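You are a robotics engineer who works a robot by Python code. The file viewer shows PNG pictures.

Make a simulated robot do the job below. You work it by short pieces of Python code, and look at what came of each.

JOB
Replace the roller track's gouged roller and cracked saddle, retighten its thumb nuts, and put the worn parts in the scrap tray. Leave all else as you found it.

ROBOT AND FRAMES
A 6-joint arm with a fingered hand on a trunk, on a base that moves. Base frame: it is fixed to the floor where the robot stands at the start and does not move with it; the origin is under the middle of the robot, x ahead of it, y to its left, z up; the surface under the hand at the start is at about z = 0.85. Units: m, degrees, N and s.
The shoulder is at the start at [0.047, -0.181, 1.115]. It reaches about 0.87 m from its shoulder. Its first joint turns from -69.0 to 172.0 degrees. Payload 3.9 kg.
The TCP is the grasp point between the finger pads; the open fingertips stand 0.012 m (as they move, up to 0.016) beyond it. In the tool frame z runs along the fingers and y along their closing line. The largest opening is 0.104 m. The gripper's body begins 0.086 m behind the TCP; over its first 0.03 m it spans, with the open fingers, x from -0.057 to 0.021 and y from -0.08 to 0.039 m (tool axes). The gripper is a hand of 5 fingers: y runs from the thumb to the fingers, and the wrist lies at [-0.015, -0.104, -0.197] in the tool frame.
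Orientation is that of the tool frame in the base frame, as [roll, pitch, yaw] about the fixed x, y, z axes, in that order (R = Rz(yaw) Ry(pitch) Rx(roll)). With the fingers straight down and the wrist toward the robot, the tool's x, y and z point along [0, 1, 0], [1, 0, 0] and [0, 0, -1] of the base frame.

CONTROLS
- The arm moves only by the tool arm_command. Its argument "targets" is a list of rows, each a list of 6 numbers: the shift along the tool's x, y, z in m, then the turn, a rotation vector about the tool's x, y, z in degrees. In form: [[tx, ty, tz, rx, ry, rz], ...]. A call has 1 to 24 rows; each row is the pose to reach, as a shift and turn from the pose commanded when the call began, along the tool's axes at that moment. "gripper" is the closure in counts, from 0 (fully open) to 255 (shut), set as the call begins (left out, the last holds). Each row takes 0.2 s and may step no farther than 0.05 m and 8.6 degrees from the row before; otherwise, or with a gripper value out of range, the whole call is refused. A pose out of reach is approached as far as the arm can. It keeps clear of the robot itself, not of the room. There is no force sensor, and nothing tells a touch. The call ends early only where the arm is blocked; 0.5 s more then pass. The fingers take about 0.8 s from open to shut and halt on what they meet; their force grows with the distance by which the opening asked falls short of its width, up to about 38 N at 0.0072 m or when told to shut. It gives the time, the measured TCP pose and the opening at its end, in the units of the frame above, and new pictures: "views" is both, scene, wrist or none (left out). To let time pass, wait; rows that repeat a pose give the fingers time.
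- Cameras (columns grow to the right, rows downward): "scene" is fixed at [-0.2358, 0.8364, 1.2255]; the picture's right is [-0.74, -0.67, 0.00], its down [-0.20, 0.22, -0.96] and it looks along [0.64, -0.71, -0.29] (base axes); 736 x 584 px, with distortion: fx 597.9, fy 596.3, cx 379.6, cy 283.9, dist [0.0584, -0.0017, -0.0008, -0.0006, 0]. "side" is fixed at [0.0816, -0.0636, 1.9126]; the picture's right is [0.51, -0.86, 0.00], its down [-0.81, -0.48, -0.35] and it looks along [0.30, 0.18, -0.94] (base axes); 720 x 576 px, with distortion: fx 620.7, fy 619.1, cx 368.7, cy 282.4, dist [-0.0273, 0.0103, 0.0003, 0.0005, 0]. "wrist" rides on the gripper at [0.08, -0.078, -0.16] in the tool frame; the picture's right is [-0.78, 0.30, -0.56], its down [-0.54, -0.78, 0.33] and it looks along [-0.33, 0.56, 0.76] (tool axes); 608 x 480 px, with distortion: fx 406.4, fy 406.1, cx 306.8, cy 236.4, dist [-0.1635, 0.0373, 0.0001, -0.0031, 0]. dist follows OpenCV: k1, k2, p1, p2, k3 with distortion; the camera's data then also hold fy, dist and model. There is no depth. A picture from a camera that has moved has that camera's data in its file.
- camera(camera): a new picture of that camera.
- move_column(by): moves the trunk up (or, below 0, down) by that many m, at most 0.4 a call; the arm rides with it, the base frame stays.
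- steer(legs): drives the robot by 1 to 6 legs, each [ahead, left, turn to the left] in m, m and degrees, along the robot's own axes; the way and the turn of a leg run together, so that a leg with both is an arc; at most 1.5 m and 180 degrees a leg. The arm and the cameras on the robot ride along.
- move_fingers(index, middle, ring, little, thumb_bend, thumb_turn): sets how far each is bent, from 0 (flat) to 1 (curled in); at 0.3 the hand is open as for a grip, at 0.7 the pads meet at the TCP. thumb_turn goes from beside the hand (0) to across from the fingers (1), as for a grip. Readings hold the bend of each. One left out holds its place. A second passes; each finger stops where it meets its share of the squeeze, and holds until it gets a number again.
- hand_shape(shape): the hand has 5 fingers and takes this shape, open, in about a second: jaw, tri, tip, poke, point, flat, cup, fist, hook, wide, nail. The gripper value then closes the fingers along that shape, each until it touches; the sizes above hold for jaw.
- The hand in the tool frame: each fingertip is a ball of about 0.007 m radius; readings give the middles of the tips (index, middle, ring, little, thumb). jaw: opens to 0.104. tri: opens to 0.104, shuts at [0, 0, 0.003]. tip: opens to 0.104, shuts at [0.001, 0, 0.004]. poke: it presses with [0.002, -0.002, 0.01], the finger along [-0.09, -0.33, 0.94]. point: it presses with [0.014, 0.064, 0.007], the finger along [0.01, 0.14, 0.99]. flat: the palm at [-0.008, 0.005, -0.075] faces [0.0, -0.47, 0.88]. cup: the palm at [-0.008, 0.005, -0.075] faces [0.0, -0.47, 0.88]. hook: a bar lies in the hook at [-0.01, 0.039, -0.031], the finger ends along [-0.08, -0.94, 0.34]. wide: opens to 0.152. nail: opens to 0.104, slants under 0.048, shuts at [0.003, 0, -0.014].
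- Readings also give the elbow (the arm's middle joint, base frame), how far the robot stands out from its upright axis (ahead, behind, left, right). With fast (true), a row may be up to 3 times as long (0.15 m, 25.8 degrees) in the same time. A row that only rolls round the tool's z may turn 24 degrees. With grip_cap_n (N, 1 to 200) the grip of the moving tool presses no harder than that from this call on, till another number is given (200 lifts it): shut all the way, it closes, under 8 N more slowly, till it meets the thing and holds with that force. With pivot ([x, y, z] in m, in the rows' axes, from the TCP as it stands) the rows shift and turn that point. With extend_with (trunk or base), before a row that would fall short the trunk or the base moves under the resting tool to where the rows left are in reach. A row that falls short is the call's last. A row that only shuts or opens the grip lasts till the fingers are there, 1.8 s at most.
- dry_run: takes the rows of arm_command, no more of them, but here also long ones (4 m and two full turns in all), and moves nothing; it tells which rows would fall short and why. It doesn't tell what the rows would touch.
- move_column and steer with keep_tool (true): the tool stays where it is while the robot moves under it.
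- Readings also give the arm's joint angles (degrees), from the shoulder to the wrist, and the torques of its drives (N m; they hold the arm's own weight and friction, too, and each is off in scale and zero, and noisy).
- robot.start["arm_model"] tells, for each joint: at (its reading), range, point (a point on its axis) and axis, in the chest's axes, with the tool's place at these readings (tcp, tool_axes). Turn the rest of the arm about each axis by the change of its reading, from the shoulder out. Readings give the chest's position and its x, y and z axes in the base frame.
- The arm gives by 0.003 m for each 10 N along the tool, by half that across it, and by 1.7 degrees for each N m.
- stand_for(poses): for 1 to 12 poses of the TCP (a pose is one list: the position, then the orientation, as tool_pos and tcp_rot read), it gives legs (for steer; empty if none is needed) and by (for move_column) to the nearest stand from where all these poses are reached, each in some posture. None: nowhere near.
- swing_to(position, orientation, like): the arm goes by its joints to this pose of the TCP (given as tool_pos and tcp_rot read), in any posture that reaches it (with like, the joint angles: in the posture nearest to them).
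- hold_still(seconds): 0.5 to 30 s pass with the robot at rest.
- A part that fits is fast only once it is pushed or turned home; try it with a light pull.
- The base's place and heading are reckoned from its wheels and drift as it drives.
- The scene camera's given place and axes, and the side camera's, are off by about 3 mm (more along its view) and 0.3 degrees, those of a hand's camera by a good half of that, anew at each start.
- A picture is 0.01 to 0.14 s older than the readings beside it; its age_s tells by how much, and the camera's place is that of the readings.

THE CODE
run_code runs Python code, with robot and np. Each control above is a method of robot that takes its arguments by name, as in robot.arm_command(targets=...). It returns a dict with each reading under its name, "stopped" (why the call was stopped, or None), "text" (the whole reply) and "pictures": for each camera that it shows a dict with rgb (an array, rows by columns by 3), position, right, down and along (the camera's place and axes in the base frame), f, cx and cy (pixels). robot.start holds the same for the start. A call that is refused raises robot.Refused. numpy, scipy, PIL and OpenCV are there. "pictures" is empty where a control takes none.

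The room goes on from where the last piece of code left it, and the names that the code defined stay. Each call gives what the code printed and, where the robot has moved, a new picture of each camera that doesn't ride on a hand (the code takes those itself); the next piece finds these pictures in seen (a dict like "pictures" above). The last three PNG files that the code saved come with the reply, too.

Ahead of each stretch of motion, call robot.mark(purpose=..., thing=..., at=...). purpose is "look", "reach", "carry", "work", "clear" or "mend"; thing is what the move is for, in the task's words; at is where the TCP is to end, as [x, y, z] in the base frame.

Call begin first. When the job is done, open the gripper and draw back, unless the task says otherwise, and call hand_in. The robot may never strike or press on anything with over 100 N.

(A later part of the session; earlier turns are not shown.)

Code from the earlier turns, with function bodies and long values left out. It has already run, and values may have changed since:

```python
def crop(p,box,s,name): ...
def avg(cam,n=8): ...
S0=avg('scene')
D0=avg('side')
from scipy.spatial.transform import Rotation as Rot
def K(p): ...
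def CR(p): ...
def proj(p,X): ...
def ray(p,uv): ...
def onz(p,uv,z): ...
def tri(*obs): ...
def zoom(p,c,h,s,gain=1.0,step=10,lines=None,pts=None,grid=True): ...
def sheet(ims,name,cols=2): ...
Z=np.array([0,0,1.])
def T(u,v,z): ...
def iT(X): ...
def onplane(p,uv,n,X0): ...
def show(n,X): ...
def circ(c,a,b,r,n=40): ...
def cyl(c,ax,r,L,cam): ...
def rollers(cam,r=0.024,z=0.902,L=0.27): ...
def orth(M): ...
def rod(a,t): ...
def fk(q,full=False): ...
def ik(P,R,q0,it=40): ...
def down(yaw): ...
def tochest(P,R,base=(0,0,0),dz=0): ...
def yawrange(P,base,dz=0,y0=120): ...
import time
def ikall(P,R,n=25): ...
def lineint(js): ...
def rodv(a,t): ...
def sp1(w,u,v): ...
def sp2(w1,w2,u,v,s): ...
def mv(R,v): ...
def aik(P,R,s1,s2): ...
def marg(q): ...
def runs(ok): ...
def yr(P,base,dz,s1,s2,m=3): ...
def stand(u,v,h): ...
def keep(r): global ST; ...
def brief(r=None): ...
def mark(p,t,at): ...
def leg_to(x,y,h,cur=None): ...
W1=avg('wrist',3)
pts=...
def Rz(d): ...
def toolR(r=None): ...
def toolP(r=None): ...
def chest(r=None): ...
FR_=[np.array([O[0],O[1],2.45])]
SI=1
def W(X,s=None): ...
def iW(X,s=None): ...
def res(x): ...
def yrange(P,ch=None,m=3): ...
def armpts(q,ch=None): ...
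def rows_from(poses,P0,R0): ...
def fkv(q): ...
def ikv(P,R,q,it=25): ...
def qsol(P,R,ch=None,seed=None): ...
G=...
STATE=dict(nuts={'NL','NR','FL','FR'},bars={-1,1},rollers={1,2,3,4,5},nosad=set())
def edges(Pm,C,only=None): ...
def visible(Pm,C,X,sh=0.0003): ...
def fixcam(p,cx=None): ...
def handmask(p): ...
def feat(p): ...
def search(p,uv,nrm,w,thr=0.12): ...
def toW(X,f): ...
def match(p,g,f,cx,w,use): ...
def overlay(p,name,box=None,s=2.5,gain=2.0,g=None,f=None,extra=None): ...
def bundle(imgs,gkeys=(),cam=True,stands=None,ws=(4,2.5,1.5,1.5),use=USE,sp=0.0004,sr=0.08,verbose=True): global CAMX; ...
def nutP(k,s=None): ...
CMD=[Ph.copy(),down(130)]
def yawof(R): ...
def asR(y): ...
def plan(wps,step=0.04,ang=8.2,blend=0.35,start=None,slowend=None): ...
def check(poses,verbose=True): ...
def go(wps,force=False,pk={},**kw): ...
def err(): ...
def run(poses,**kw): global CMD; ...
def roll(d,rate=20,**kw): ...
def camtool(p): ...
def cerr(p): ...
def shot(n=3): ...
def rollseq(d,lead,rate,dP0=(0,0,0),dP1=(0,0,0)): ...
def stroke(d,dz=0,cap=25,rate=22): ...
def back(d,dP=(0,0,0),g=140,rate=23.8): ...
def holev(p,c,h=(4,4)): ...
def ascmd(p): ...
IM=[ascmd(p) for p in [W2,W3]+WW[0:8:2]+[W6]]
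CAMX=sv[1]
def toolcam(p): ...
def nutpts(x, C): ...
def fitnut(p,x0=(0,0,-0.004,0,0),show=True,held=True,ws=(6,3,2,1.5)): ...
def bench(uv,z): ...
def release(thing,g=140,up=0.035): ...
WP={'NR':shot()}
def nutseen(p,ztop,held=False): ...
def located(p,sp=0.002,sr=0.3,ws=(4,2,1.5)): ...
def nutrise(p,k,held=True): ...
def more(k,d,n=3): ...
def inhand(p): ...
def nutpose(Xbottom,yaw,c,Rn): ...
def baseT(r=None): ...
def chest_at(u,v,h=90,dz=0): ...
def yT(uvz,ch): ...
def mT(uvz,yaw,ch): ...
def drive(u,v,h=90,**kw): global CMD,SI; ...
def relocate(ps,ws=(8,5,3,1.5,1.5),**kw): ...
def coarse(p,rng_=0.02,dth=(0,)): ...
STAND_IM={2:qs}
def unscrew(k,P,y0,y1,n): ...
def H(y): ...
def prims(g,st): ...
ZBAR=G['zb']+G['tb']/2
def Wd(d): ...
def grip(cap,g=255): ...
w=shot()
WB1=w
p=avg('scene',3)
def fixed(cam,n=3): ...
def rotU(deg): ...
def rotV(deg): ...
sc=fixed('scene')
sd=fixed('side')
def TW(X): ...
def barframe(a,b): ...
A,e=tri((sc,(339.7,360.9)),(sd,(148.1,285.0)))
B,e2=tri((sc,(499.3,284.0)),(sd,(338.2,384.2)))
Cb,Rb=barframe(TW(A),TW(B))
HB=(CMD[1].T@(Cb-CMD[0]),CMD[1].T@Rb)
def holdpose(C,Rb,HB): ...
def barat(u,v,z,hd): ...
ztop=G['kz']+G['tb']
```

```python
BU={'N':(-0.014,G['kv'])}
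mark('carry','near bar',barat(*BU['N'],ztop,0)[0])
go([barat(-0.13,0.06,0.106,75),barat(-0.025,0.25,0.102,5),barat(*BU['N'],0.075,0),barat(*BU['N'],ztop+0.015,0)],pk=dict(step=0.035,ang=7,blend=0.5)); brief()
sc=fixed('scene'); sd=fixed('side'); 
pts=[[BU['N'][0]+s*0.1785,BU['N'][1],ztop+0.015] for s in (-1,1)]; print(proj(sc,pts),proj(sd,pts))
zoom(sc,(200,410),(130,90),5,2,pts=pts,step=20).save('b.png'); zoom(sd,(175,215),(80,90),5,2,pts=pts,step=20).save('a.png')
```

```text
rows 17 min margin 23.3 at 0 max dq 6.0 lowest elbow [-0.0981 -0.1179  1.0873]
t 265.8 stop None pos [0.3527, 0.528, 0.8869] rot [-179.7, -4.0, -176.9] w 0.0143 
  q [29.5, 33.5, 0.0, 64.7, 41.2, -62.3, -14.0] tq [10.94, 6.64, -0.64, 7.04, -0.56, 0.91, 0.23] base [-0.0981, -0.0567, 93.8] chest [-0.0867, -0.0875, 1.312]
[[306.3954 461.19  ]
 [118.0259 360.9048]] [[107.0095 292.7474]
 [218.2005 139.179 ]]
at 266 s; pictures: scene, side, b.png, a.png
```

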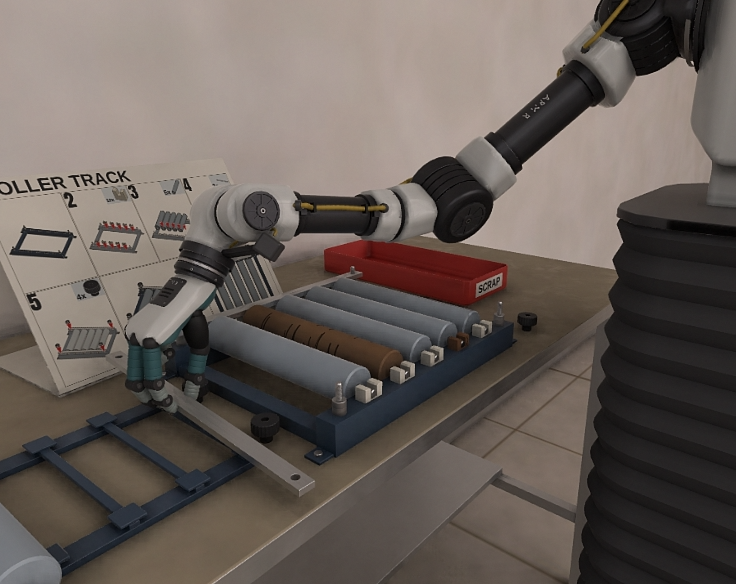

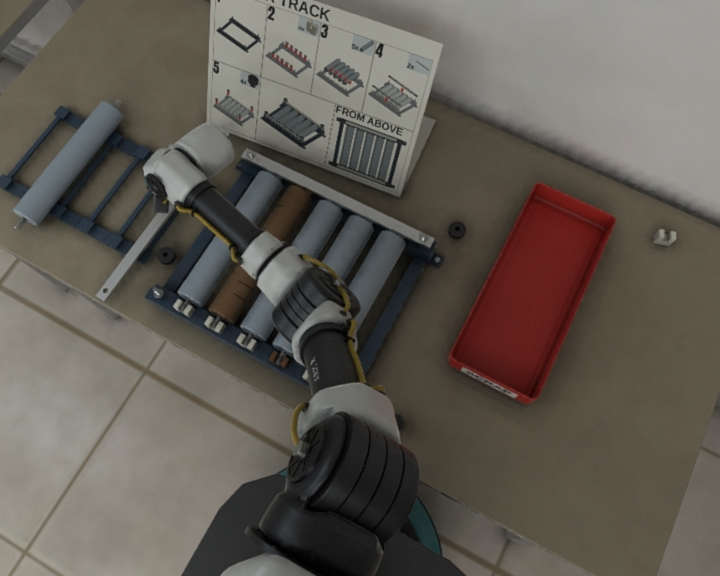

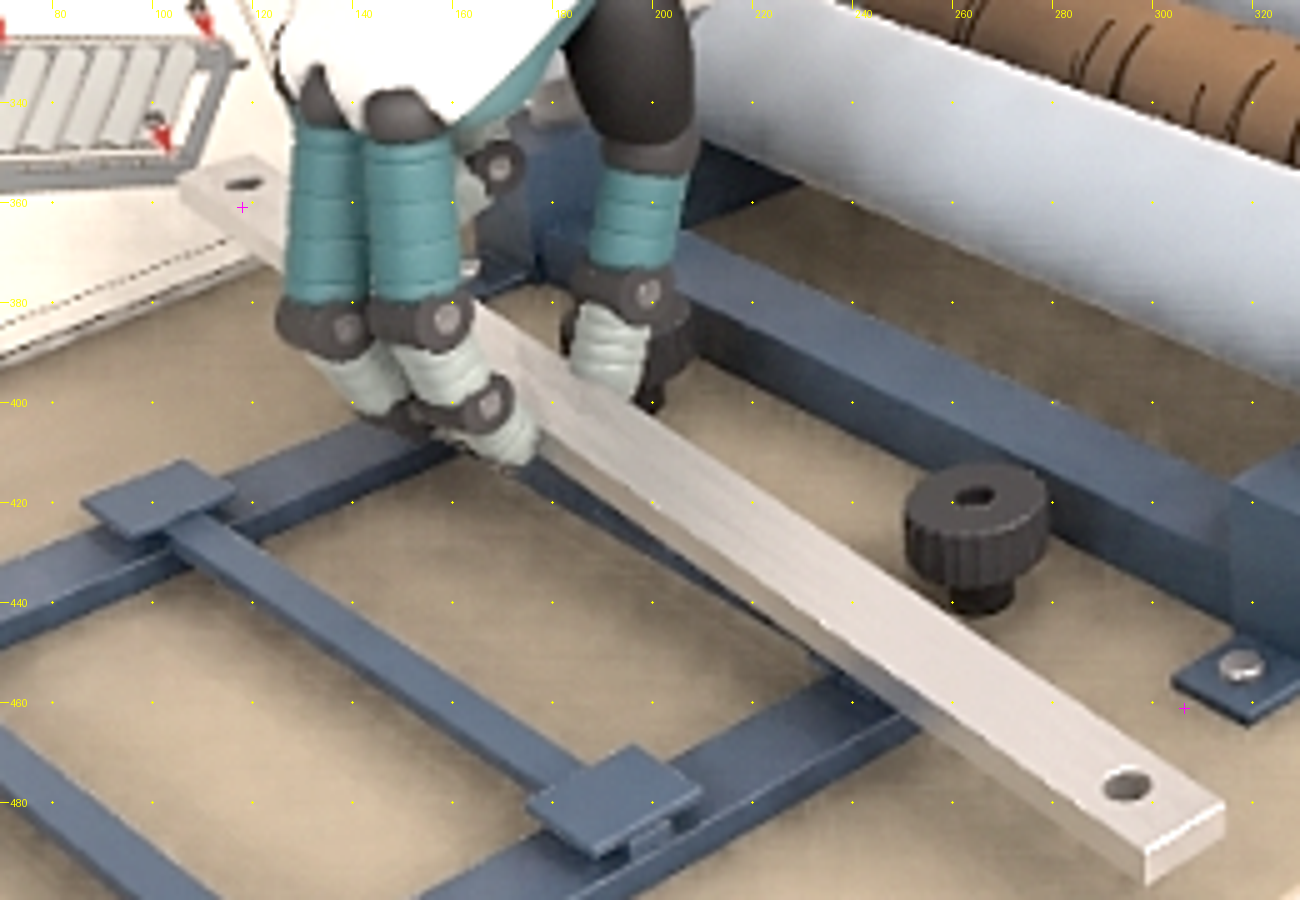

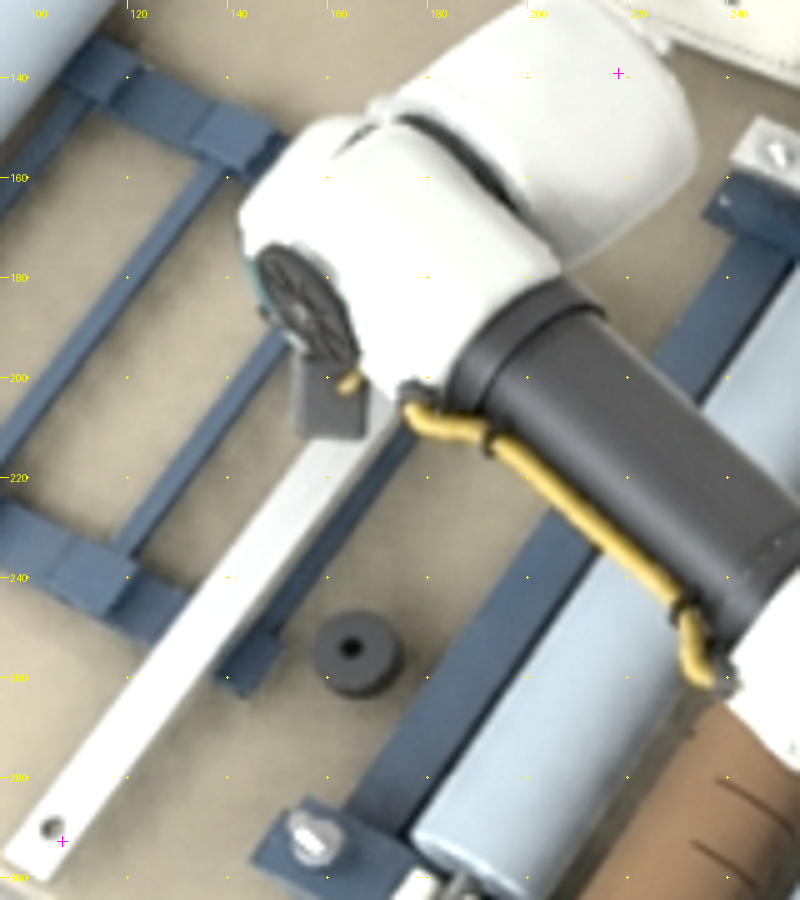

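```python
def ondist(p,uv,X0,L,guess):
    d=ray(p,uv); o=p['position']-X0; b=o@d; ds=np.sqrt(max(b*b-(o@o-L*L),0)); c=[p['position']+d*(-b+s*ds) for s in (-1,1)]
    return min(c,key=lambda X:np.linalg.norm(X-guess))
B,e=tri((sc,(295,476.7)),(sd,(105.0,290.4))); A=ondist(sc,(118.3,356.2),B,0.357,np.array(pts[1])); print(B,e,A)
Cb,Rb=barframe(TW(A),TW(B)); HB=(CMD[1].T@(Cb-CMD[0]),CMD[1].T@Rb); print(HB)
ps=plan([barat(*BU['N'],ztop+0.008,0),barat(*BU['N'],ztop-0.0005,0)+(0.005,)],ang=2); print(check(ps))
```

```text
[-0.1895  0.2783  0.0282] [array([-0., -0.]), array([0., 0.])] [0.1668 0.2636 0.0454]
(array([0.0291, 0.0042, 0.005 ]), array([[-0.992 , -0.0279,  0.1234],
       [-0.028 ,  0.9996,  0.0014],
       [-0.1234, -0.0021, -0.9924]]))
rows 5 min margin 52.8 at 1 max dq 3.0 lowest elbow [-0.0966 -0.1182  1.0874]
52.78425626409734
at 266 s; pictures: none, as the robot has not moved
```

```python
run(ps); brief()
sc=fixed('scene'); pts=[[BU['N'][0]+s*0.1785,BU['N'][1],ztop] for s in (-1,1)]
zoom(sc,(200,410),(130,90),5,2,pts=pts,step=20).save('b.png')
```

```text
t 267.2 stop None pos [0.3467, 0.524, 0.8745] rot [-179.9, -7.2, -174.7] w 0.0144 
  q [30.1, 34.0, 0.0, 61.3, 46.9, -61.9, -18.3] tq [11.27, 6.88, -0.55, 7.34, -0.48, 0.74, 0.26] base [-0.0981, -0.0567, 93.8] chest [-0.0867, -0.0874, 1.312]
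at 267 s; pictures: scene, side, b.png
```

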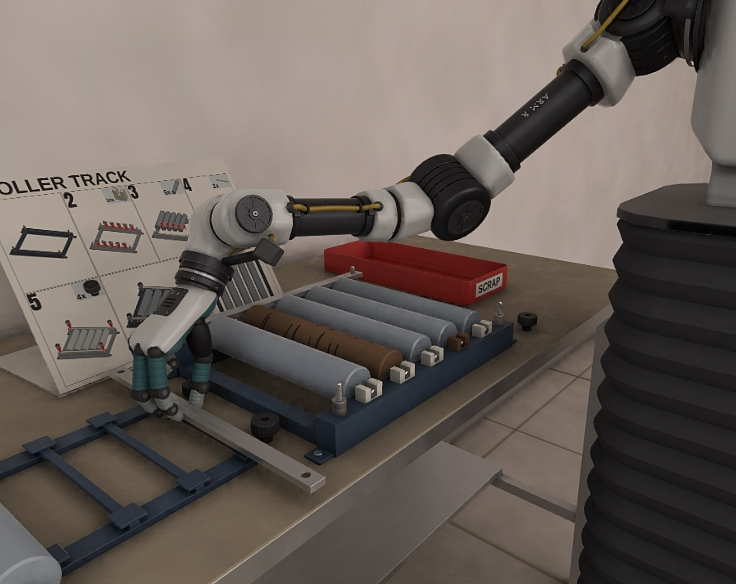

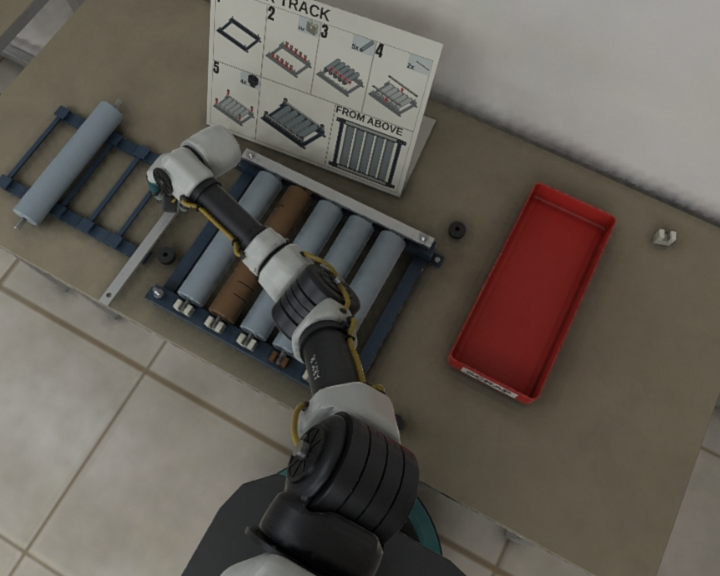

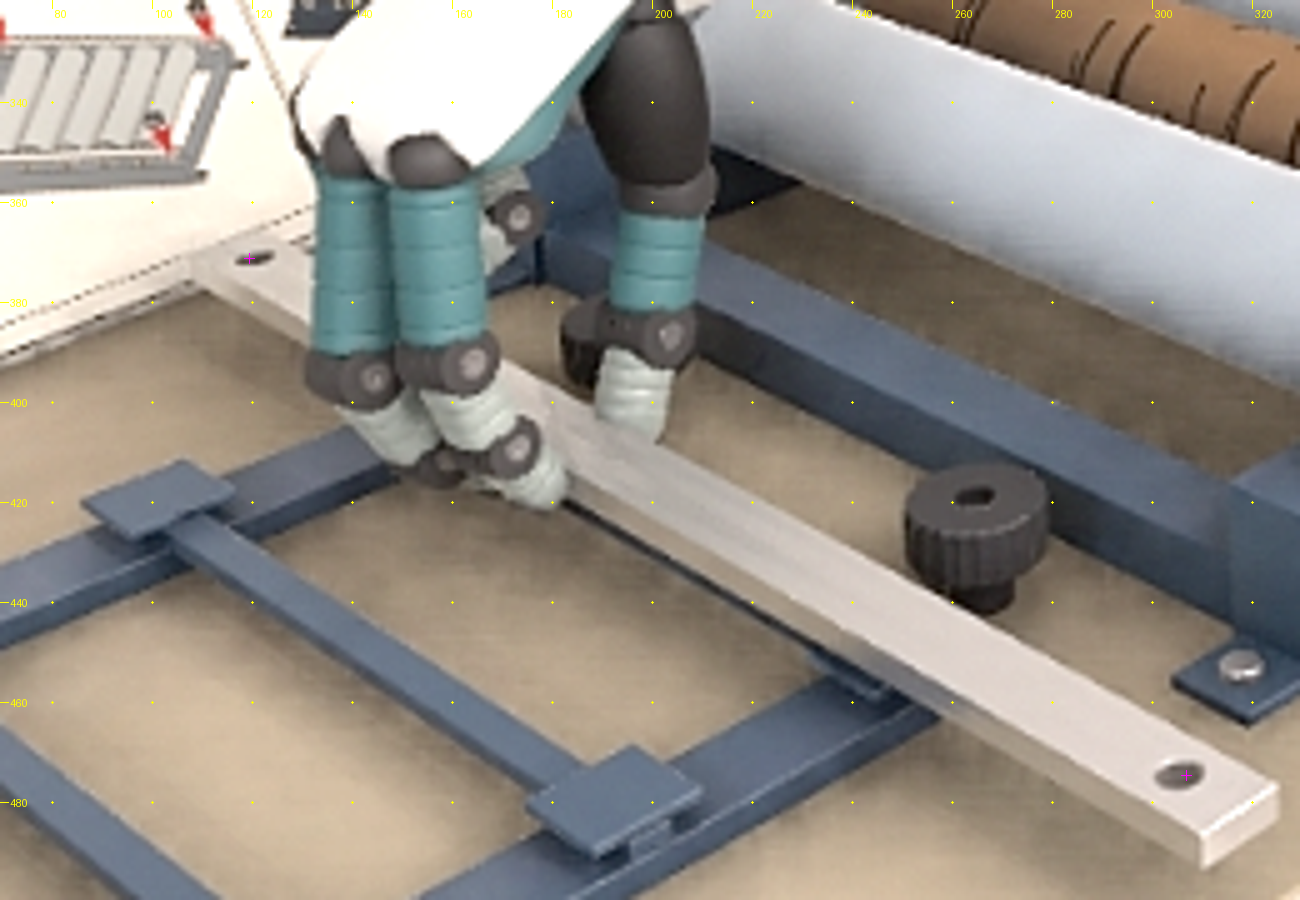

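```python
release('near bar',g=160,up=0.04); STATE['parked']={BU['N']}
Pb=bench([G['un'],0.032],ZBAR+0.003); mark('reach','far bar',Pb)
wp=[(bench([0.04,0.24],0.105),H(165)),(bench([0.14,0.11],0.11),H(100)),(Pb+[0,0,0.024],H(90))]
go(wp); brief(); print(ST['fingertips'])
w=shot(); P,R,c=located(w); dloc=iW(P)-iW(CMD[0]); print(dloc,yawof(R)-yawof(CMD[1])); overlay(ascmd(w),'a.png',(0,0,608,480),2)
```

```text
rows 14 min margin 24.8 at 11 max dq 14.0 lowest elbow [-0.0615 -0.1817  1.0816]
t 272.4 stop None pos [0.4992, 0.3024, 0.9401] rot [179.7, 0.1, 93.9] w 0.0399 
  q [-23.5, 73.7, 0.0, 103.0, 32.1, -82.3, 112.2] tq [4.15, 10.1, -0.4, 1.7, -0.94, -0.11, 0.16] base [-0.0981, -0.0567, 93.8] chest [-0.0877, -0.0886, 1.3127]
[[0.0093, 0.0272, 0.0038], [-0.0085, 0.0257, 0.0043], [-0.0249, -0.0067, -0.0546], [-0.0362, -0.0088, -0.0616], [0.0004, -0.0286, 0.0033]]
[-0.0005  0.0004  0.0005] 0.35916307846197526
at 272 s; pictures: scene, side, a.png
```

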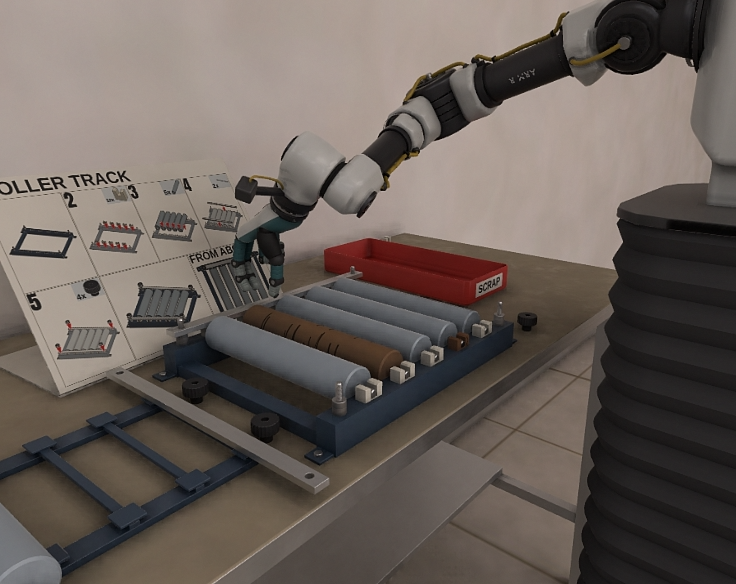

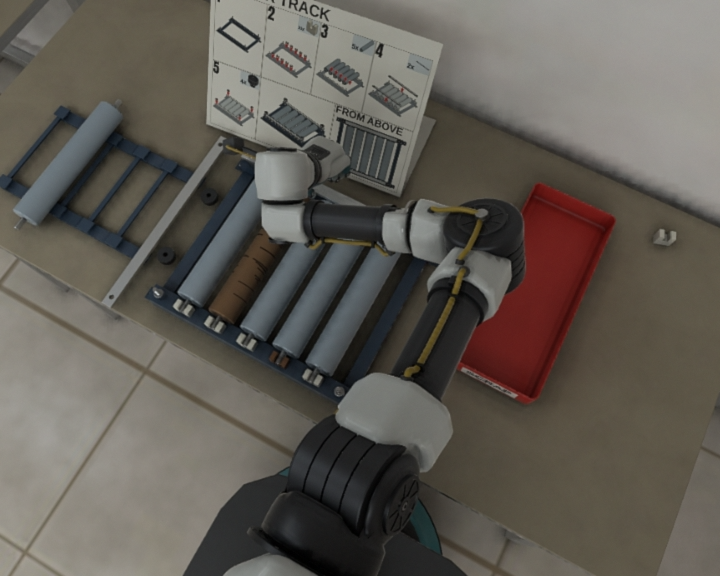

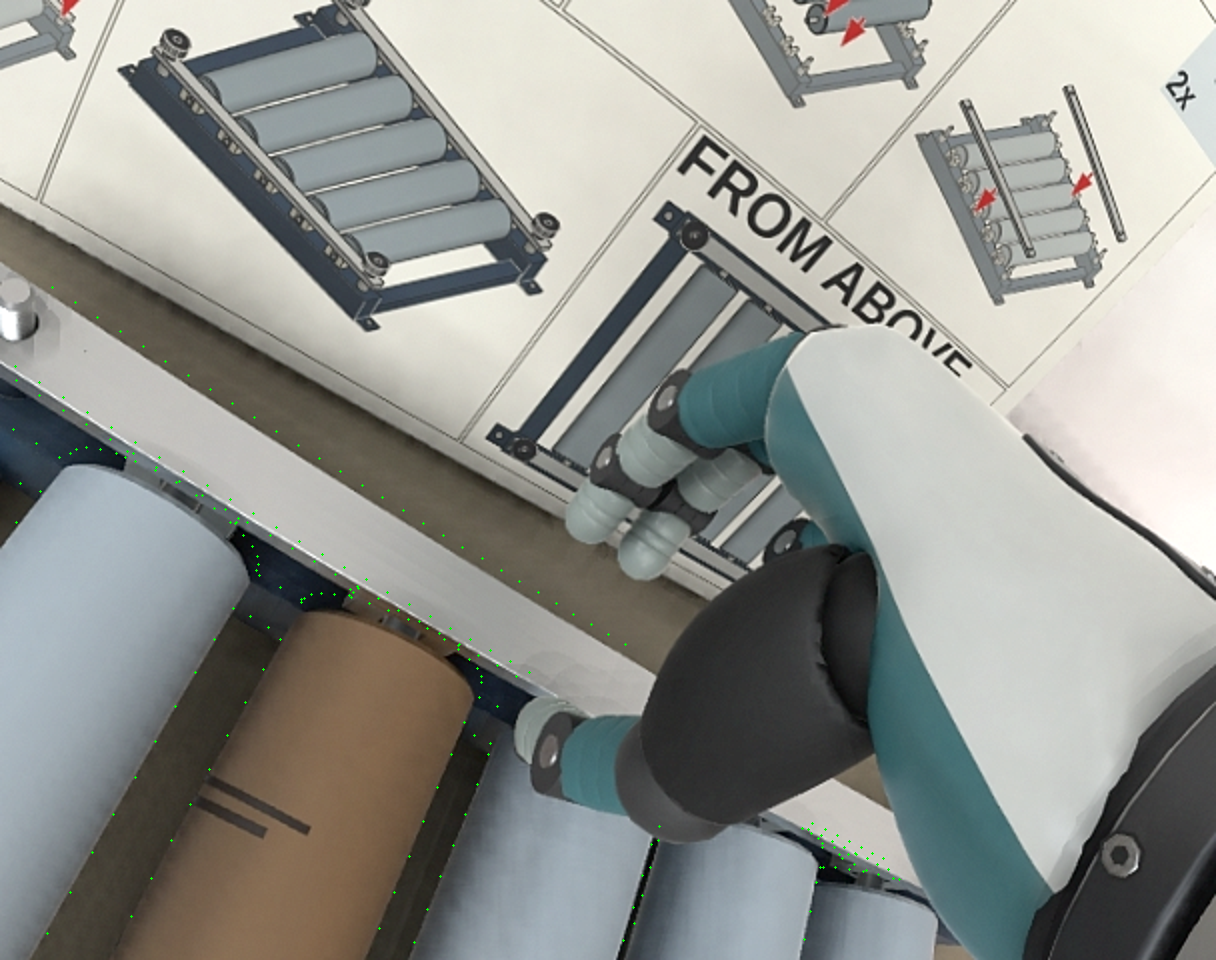

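```python
go([(Pb-Wd(dloc)-Wd([0.001,0,0]),H(90),0.015)]); grip(38); brief(); print(ST['fingertips'])
BU['F']=(-0.014,G['kv']+G['kp'])
mark('carry','far bar',bench([-0.046,0.332],0.025))
ps=plan([(CMD[0]+[0,0,0.012],rotU(-2.5)@CMD[1],0.006),(CMD[0]+[0,0,0.034],rotU(-4.5)@CMD[1],0.009)],ang=2); assert check(ps)>0
run(ps); brief(); STATE['bars'].discard(1)
sc=fixed('scene'); sd=fixed('side'); w=shot()
pts=[[G['un'],s*0.1785,0.0645+0.034] for s in (-1,1)]; print(proj(sc,pts),proj(sd,pts))
zoom(sc,(270,290),(110,60),6,2,pts=pts,step=20).save('b.png'); sheet([zoom(sd,c,20,12,1.6,pts=pts) for c in proj(sd,pts)],'a.png'); zoom(w,(200,300),(200,170),3,2.5,grid=False).save('c.png')
```

```text
rows 4 min margin 29.4 at 2 max dq 7.0 lowest elbow [ 0.0074 -0.2919  1.1445]
t 276.5 stop None pos [0.4983, 0.3017, 0.9131] rot [179.8, 0.1, 94.1] w 0.0091 
  q [-15.4, 61.4, 0.0, 98.2, 22.5, -85.3, 102.8] tq [4.57, 10.17, -0.6, 3.11, -1.12, -0.31, 0.19] base [-0.0981, -0.0567, 93.8] chest [-0.0875, -0.0886, 1.3127]
[[0.0092, 0.0113, 0.004], [-0.009, 0.0109, 0.0035], [-0.0257, -0.0064, -0.0622], [-0.036, -0.0079, -0.0675], [0.0013, -0.0171, 0.0031]]
rows 6 min margin 21.8 at 5 max dq 2.0 lowest elbow [ 0.0074 -0.2874  1.144 ]
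t 278.2 stop None pos [0.4992, 0.3013, 0.9465] rot [179.9, 4.7, 93.9] w 0.0086 
  q [-11.6, 64.0, 0.0, 99.6, 26.5, -93.1, 98.7] tq [5.58, 10.58, -0.55, 2.87, -1.26, -0.28, 0.16] base [-0.0981, -0.0567, 93.8] chest [-0.0874, -0.0887, 1.3127]
[[352.1952 255.1598]
 [178.6474 304.3089]] [[424.7186 230.0064]
 [247.7888 145.4304]]
at 278 s; pictures: scene, side, b.png, a.png, c.png
```

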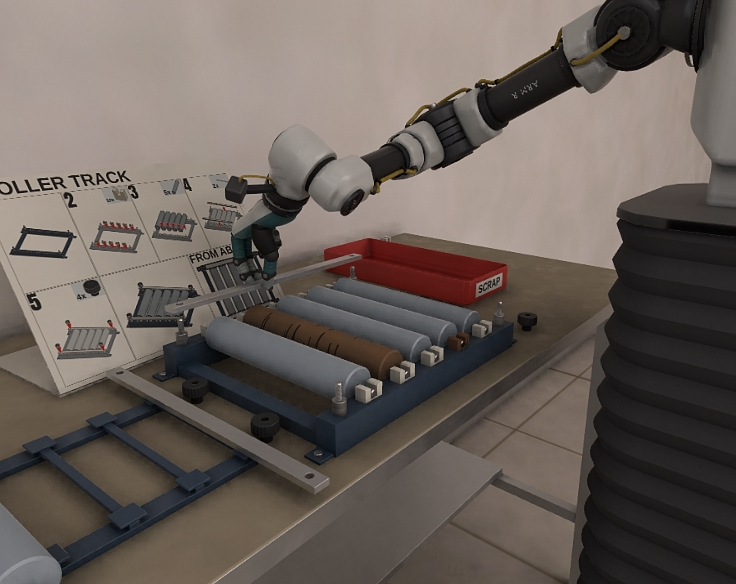

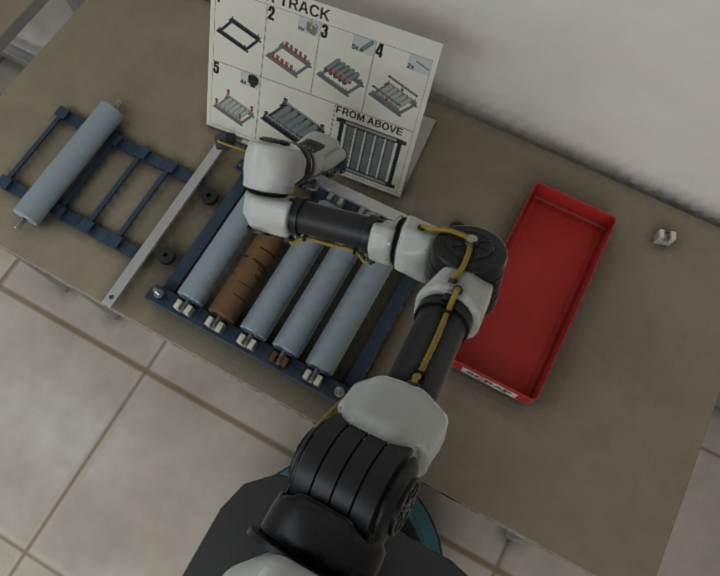

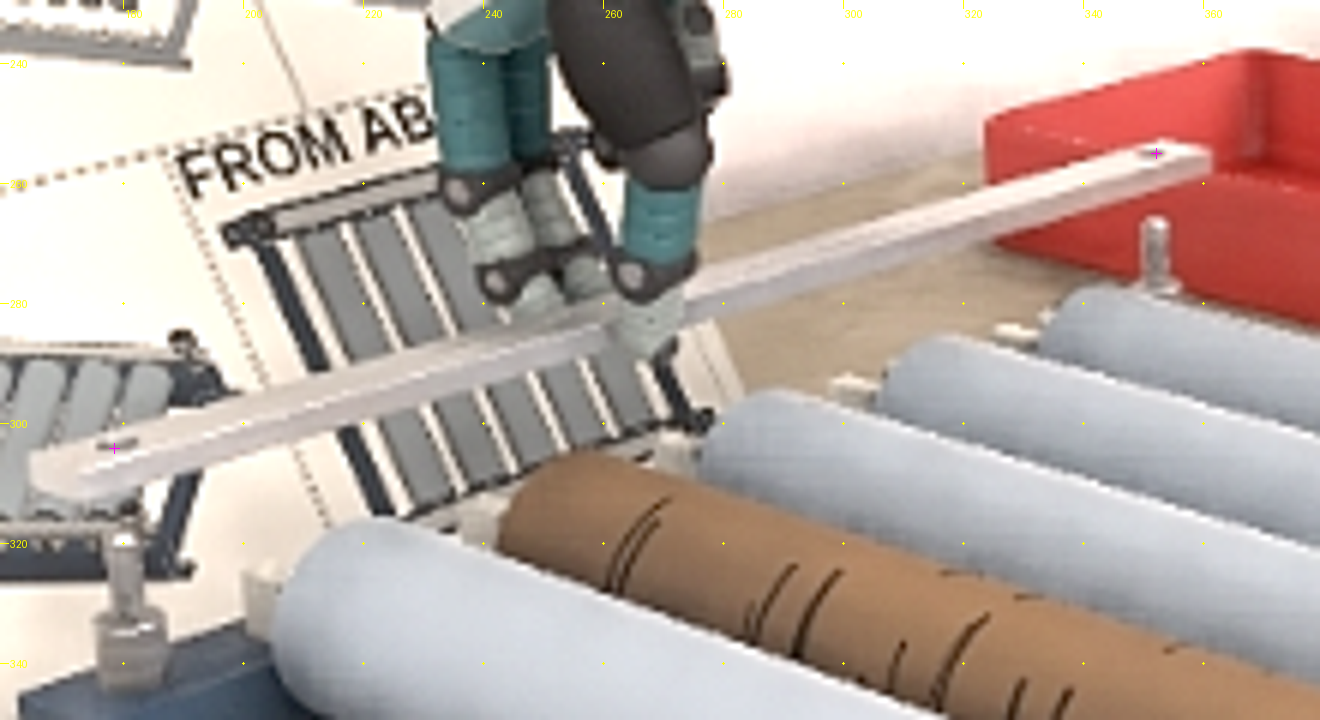

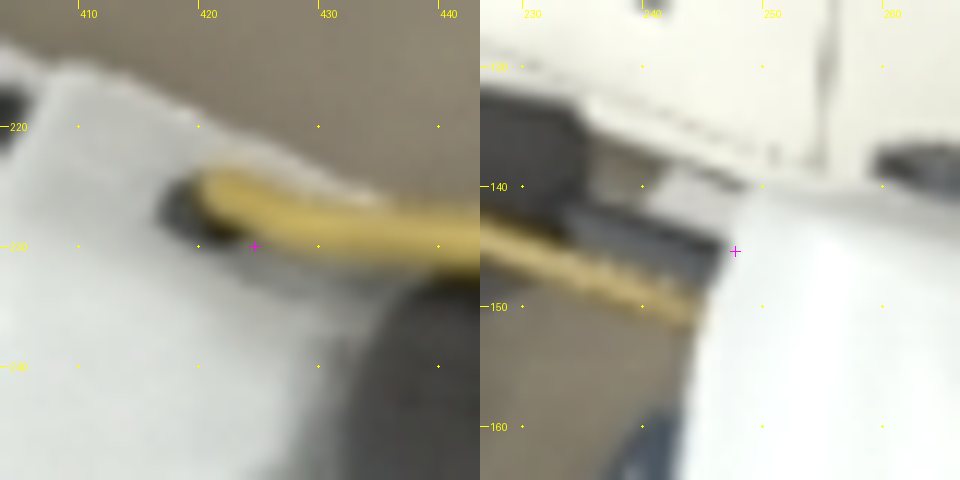

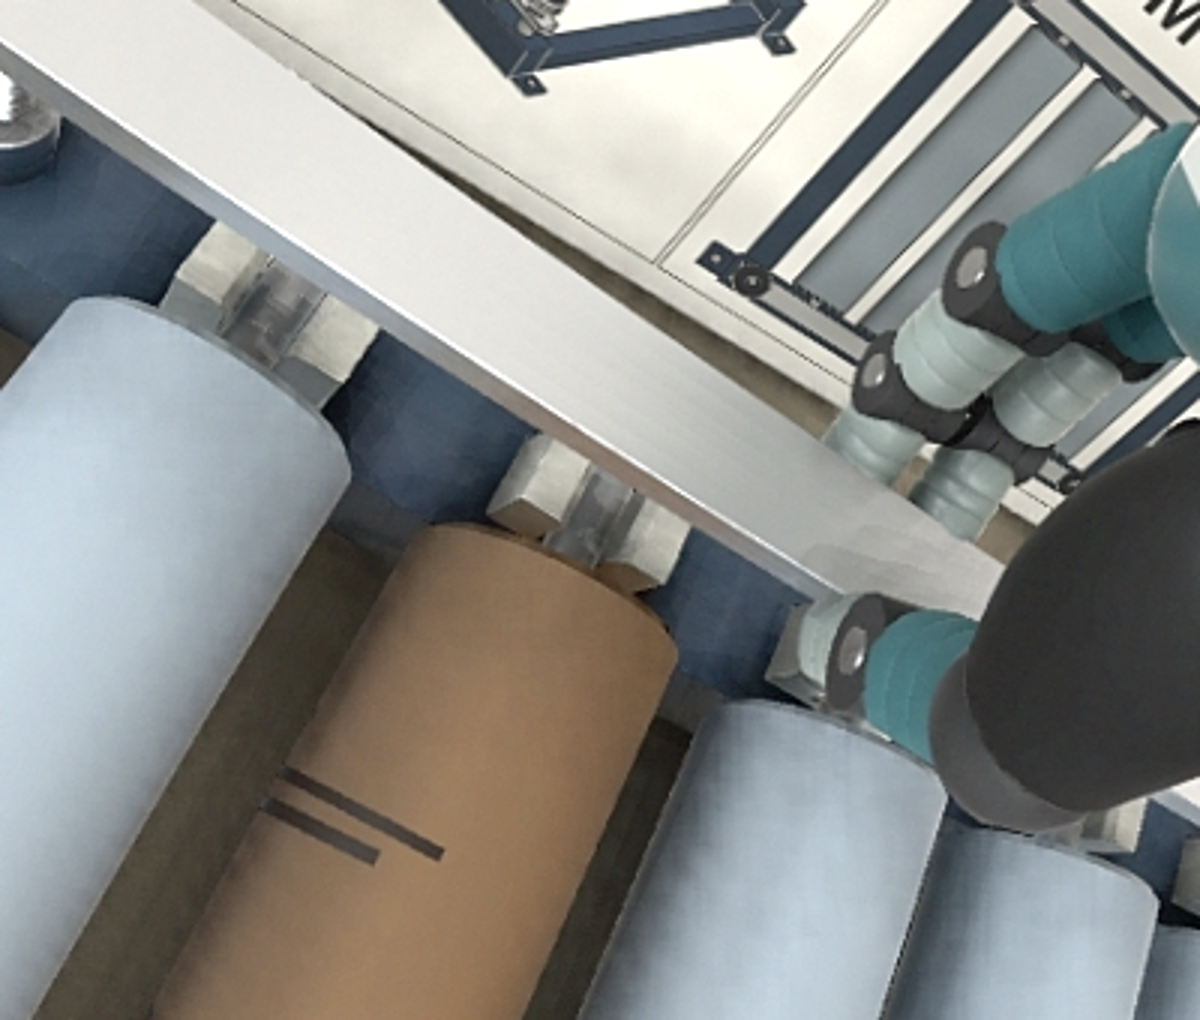

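```python
Cb=CMD[0]+Wd([-0.003,-0.032,0.0005]); Rb=Rz(H(90)); HB=(CMD[1].T@(Cb-CMD[0]),CMD[1].T@Rb)
HB=(HB[0],HB[1]@Rot.from_euler('y',-2.0,degrees=True).as_matrix())   # further sag expected on the way
print(HB)
go([barat(0.10,0.10,0.104,95),barat(0.0,0.23,0.104,150),barat(-0.012,0.325,0.095,178),barat(*BU['F'],0.07,180),barat(*BU['F'],ztop+0.018,180)],pk=dict(step=0.035,ang=7,blend=0.5)); brief()
sc=fixed('scene'); sd=fixed('side'); 
pts=[[BU['F'][0]+s*0.1785,BU['F'][1],ztop+0.018] for s in (-1,1)]; print(proj(sc,pts),proj(sd,pts))
sheet([zoom(sc,c,25,12,1.6,pts=pts) for c in proj(sc,pts)]+[zoom(sd,c,25,12,1.6,pts=pts) for c in proj(sd,pts)],'a.png')
```

```text
(array([-0.0319, -0.003 ,  0.002 ]), array([[ 0.9936,  0.    , -0.1132],
       [-0.    , -1.    ,  0.    ],
       [-0.1132, -0.    , -0.9936]]))
rows 19 min margin 14.7 at 2 max dq 9.0 lowest elbow [-0.1505 -0.1307  1.0473]
t 282.5 stop None pos [0.2805, 0.5928, 0.8902] rot [-179.5, 6.5, -176.2] w 0.0087 
  q [39.8, 18.4, 0.0, 55.3, 15.3, -58.9, -12.8] tq [13.24, 3.61, -0.56, 7.42, -0.79, 0.96, 0.19] base [-0.0981, -0.0567, 93.8] chest [-0.0886, -0.0856, 1.3125]
[[250.8589 492.355 ]
 [ 64.7331 376.3187]] [[ 76.2034 275.4831]
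 [189.2896 124.6266]]
at 283 s; pictures: scene, side, a.png
```

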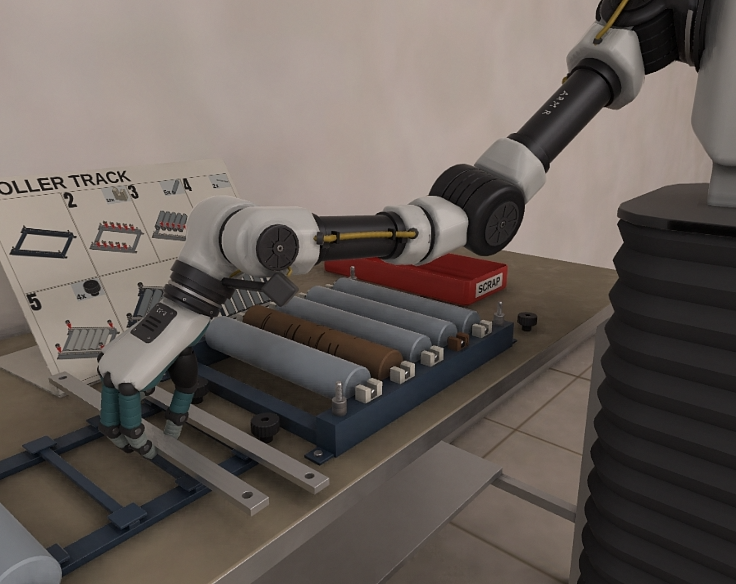

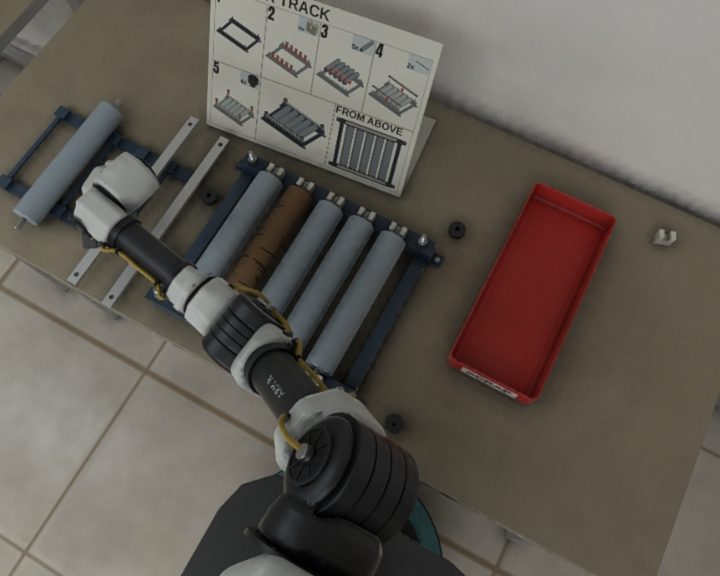

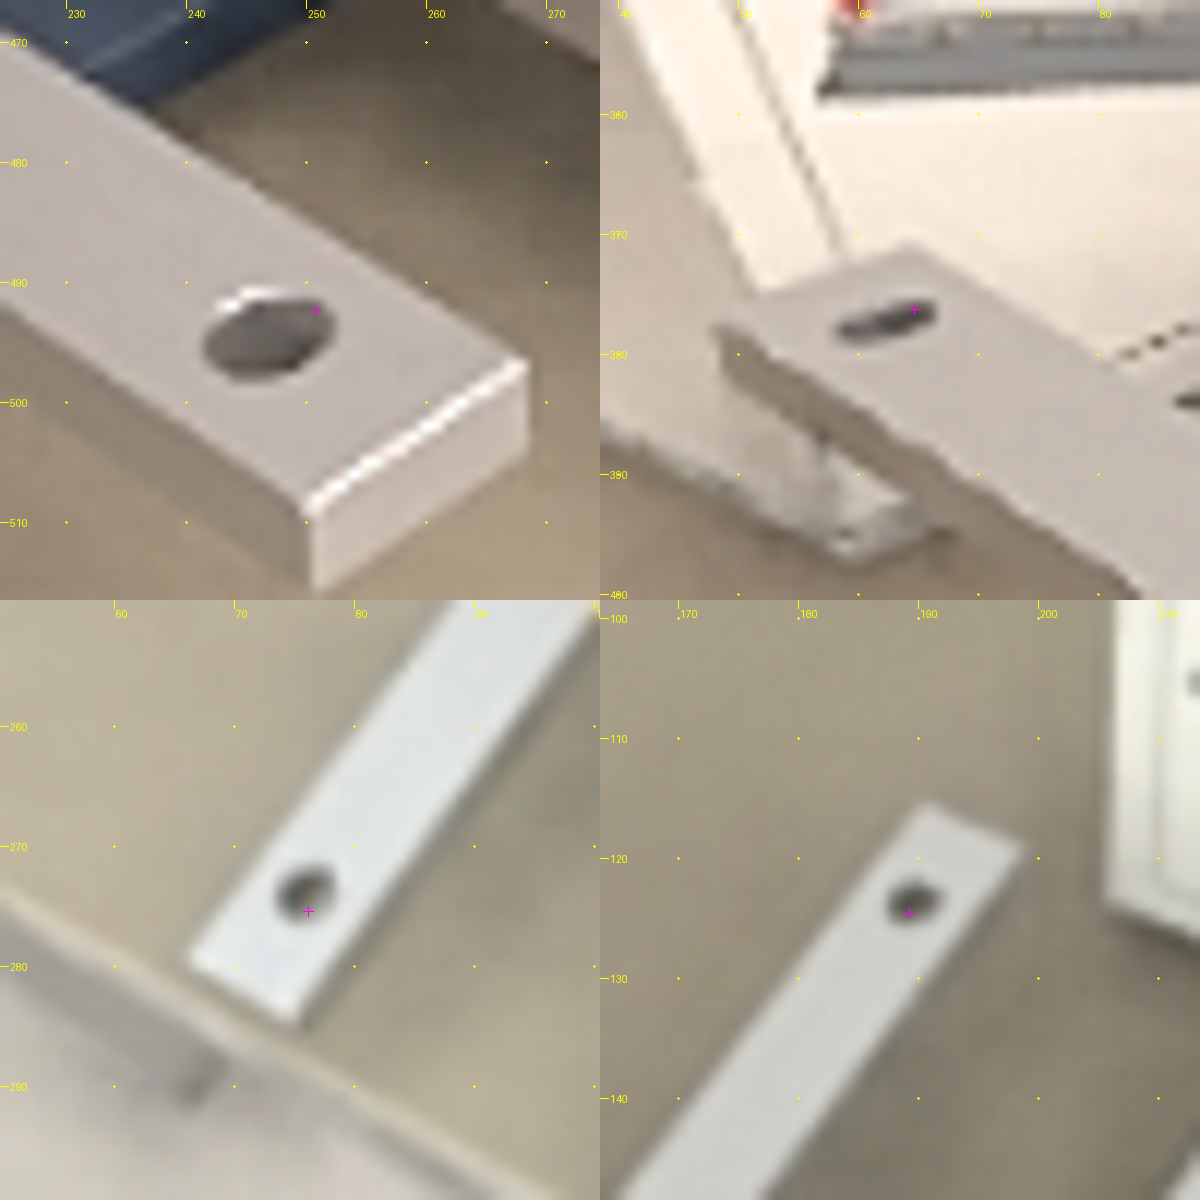

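```python
go([barat(BU['F'][0],BU['F'][1]-0.001,ztop+0.0015,180)+(0.008,)]); brief()
release('far bar',g=160,up=0.045); STATE['parked']={BU['N'],BU['F']}
SC1=fixed('scene',4); SD1=fixed('side',4); w=shot(); WB2=w; overlay(ascmd(w),'a.png',(0,0,608,480),2)
```

```text
rows 4 min margin 41.2 at 3 max dq 1.0 lowest elbow [-0.1777 -0.0564  1.0897]
t 284.3 stop None pos [0.2816, 0.5911, 0.8729] rot [-179.7, 6.7, -176.1] w 0.009 
  q [39.5, 18.0, 0.0, 52.6, 15.2, -55.8, -13.4] tq [12.58, 4.11, -0.36, 7.02, -0.71, 0.64, 0.22] base [-0.0981, -0.0567, 93.8] chest [-0.0887, -0.0857, 1.3125]
at 286 s; pictures: scene, side, a.png
```

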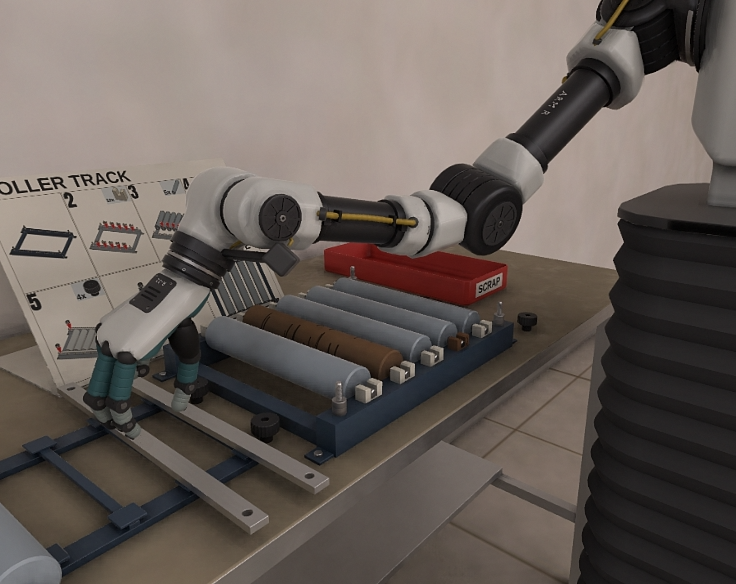

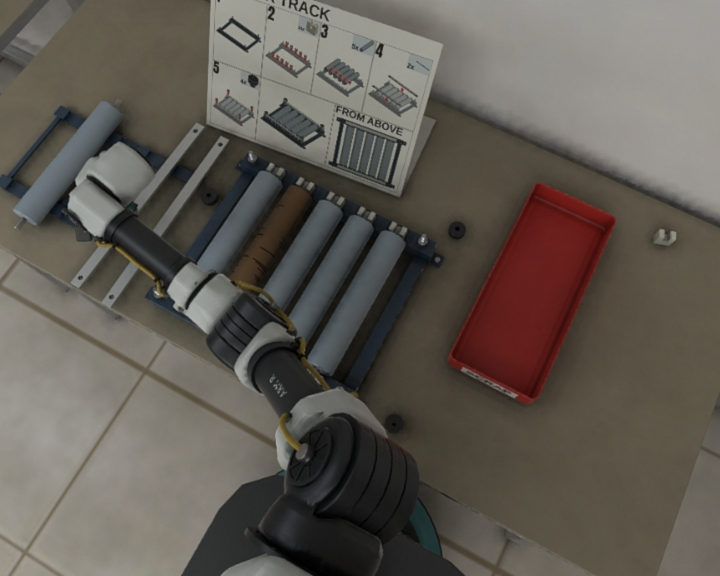

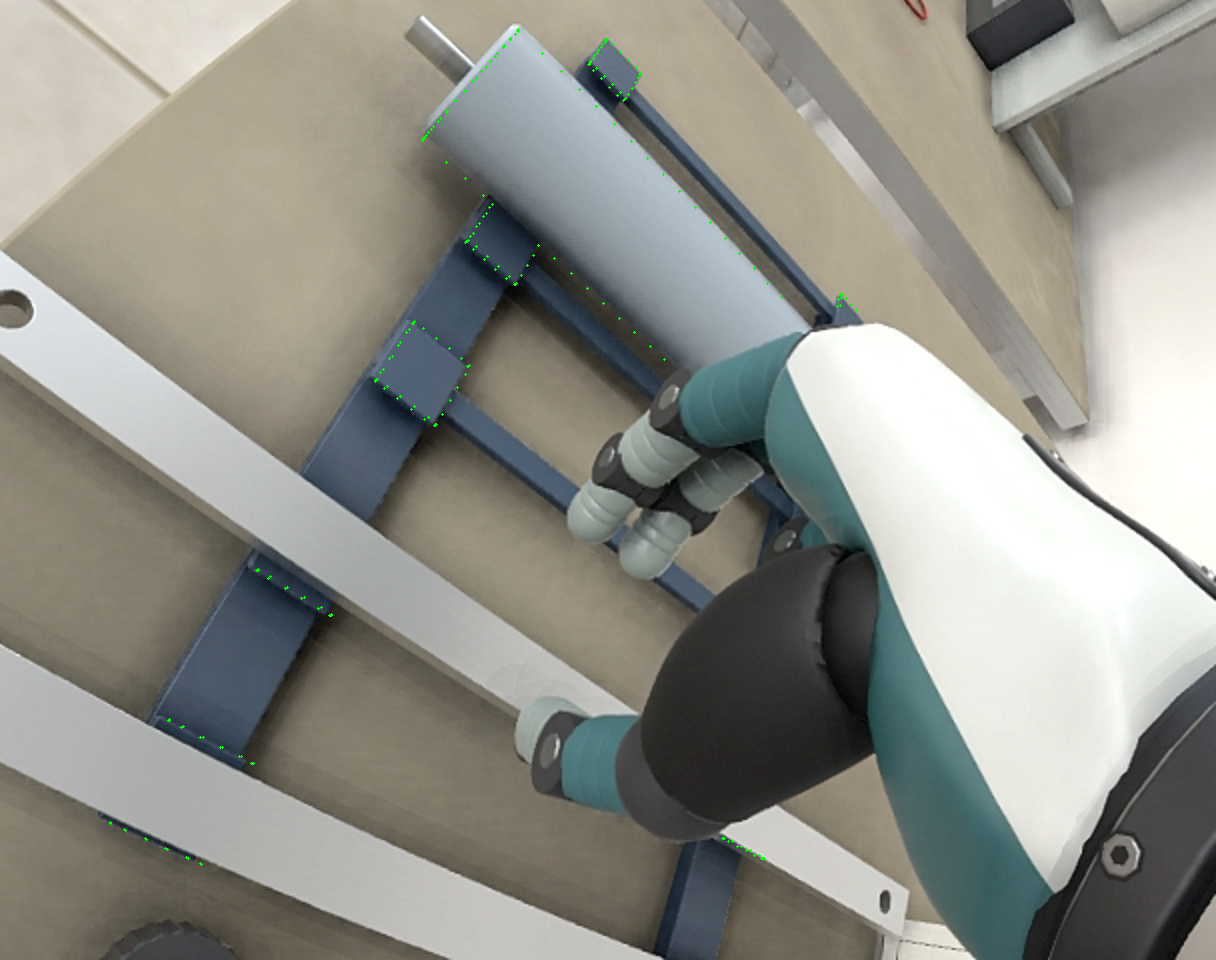

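```python
sv=(dict(G),CAMX.copy(),[f.copy() for f in FR_])
for k in ['un','vn','lr','lb','p','lro','rr','kv','kp','sv','vc','kd']: G[k]*=0.996
for p in [S0,D0]: p['d']=p['d'].copy()
ims=[S0,D0,W1]+[IM[i] for i in (0,1,2,3,7)]+[ascmd(WP['FR']),ascmd(WP['NR'])]+STAND_IM[2]+[ascmd(WP['NL']),ascmd(WB1),ascmd(WB2)]
t=time.time(); bundle(ims,gkeys=['un','vn','p','rr','za','lro','zb','hn','sv','su'],sp=0.0008,sr=0.15,ws=(2.5,1.5)); print(time.time()-t)
```

```text
{'un': (np.float64(0.1519), np.float64(0.0001)), 'vn': (np.float64(0.1779), np.float64(0.0001)), 'p': (np.float64(0.064), np.float64(0.0)), 'rr': (np.float64(0.0251), np.float64(0.0)), 'za': (np.float64(0.0459), np.float64(0.0001)), 'lro': (np.float64(0.1364), np.float64(0.0001)), 'zb': (np.float64(0.0572), np.float64(0.0001)), 'hn': (np.float64(0.0261), np.float64(0.0001)), 'sv': (np.float64(0.4952), np.float64(0.0002)), 'su': (np.float64(-0.0065), np.float64(0.0002))}
cam mm/deg [-0.25    0.2995 -1.3437] [ 0.0197  0.2243 -0.0447] +- [0.3029 0.3641 0.2928]
stand 1 [0.3474 0.2632 3.4895] +- [0.0005 0.0004 0.093 ]
stand 2 [0.3469 0.2612 3.285 ] +- [0.0005 0.0004 0.1061]
  n 1489 med 0.19 [-1.1 -1.1  3.3] [-0.37  0.05 -0.16]
  n 2020 med 0.3 [0.6 4.1 3.4] [ 0.12 -0.05  0.09]
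  n 1261 med 0.24 [-0.7  1.5 -0.2] [ 0.04  0.12 -0.07]
  n 817 med 0.21 [-0.8 -0.2 -0.6] [-0.06  0.07 -0.19]
  n 669 med 0.23 [ 0.1 -0.6  0.2] [-0.04 -0.13 -0.04]
  n 558 med 0.21 [ 0.4 -0.5 -0.4] [0.03 0.09 0.21]
  n 550 med 0.21 [ 0.5  0.1 -0.3] [-0.14  0.02  0.26]
  n 243 med 0.41 [-0.1  0.  -0.2] [ 0.15 -0.03 -0.1 ]
  n 113 med 0.56 [-0.5  0.2 -0.5] [ 0.07 -0.02 -0.17]
  n 801 med 0.31 [ 0.6 -0.2  1.2] [-0.03  0.09  0.06]
  n 229 med 0.29 [-0.7 -0.2  0. ] [ 0.03 -0.06 -0.2 ]
  n 635 med 0.31 [0.  0.6 0.7] [-0.11 -0.02  0.12]
  n 160 med 0.48 [ 0.7  0.1 -0.1] [ 0.03 -0.02  0.1 ]
  n 131 med 0.34 [ 0.4 -1.2 -0.5] [0.09 0.01 0.04]
  n 186 med 0.34 [0.1 0.4 0.5] [-0.03  0.04 -0.04]
155.79935336112976
at 286 s; pictures: none, as the robot has not moved
```

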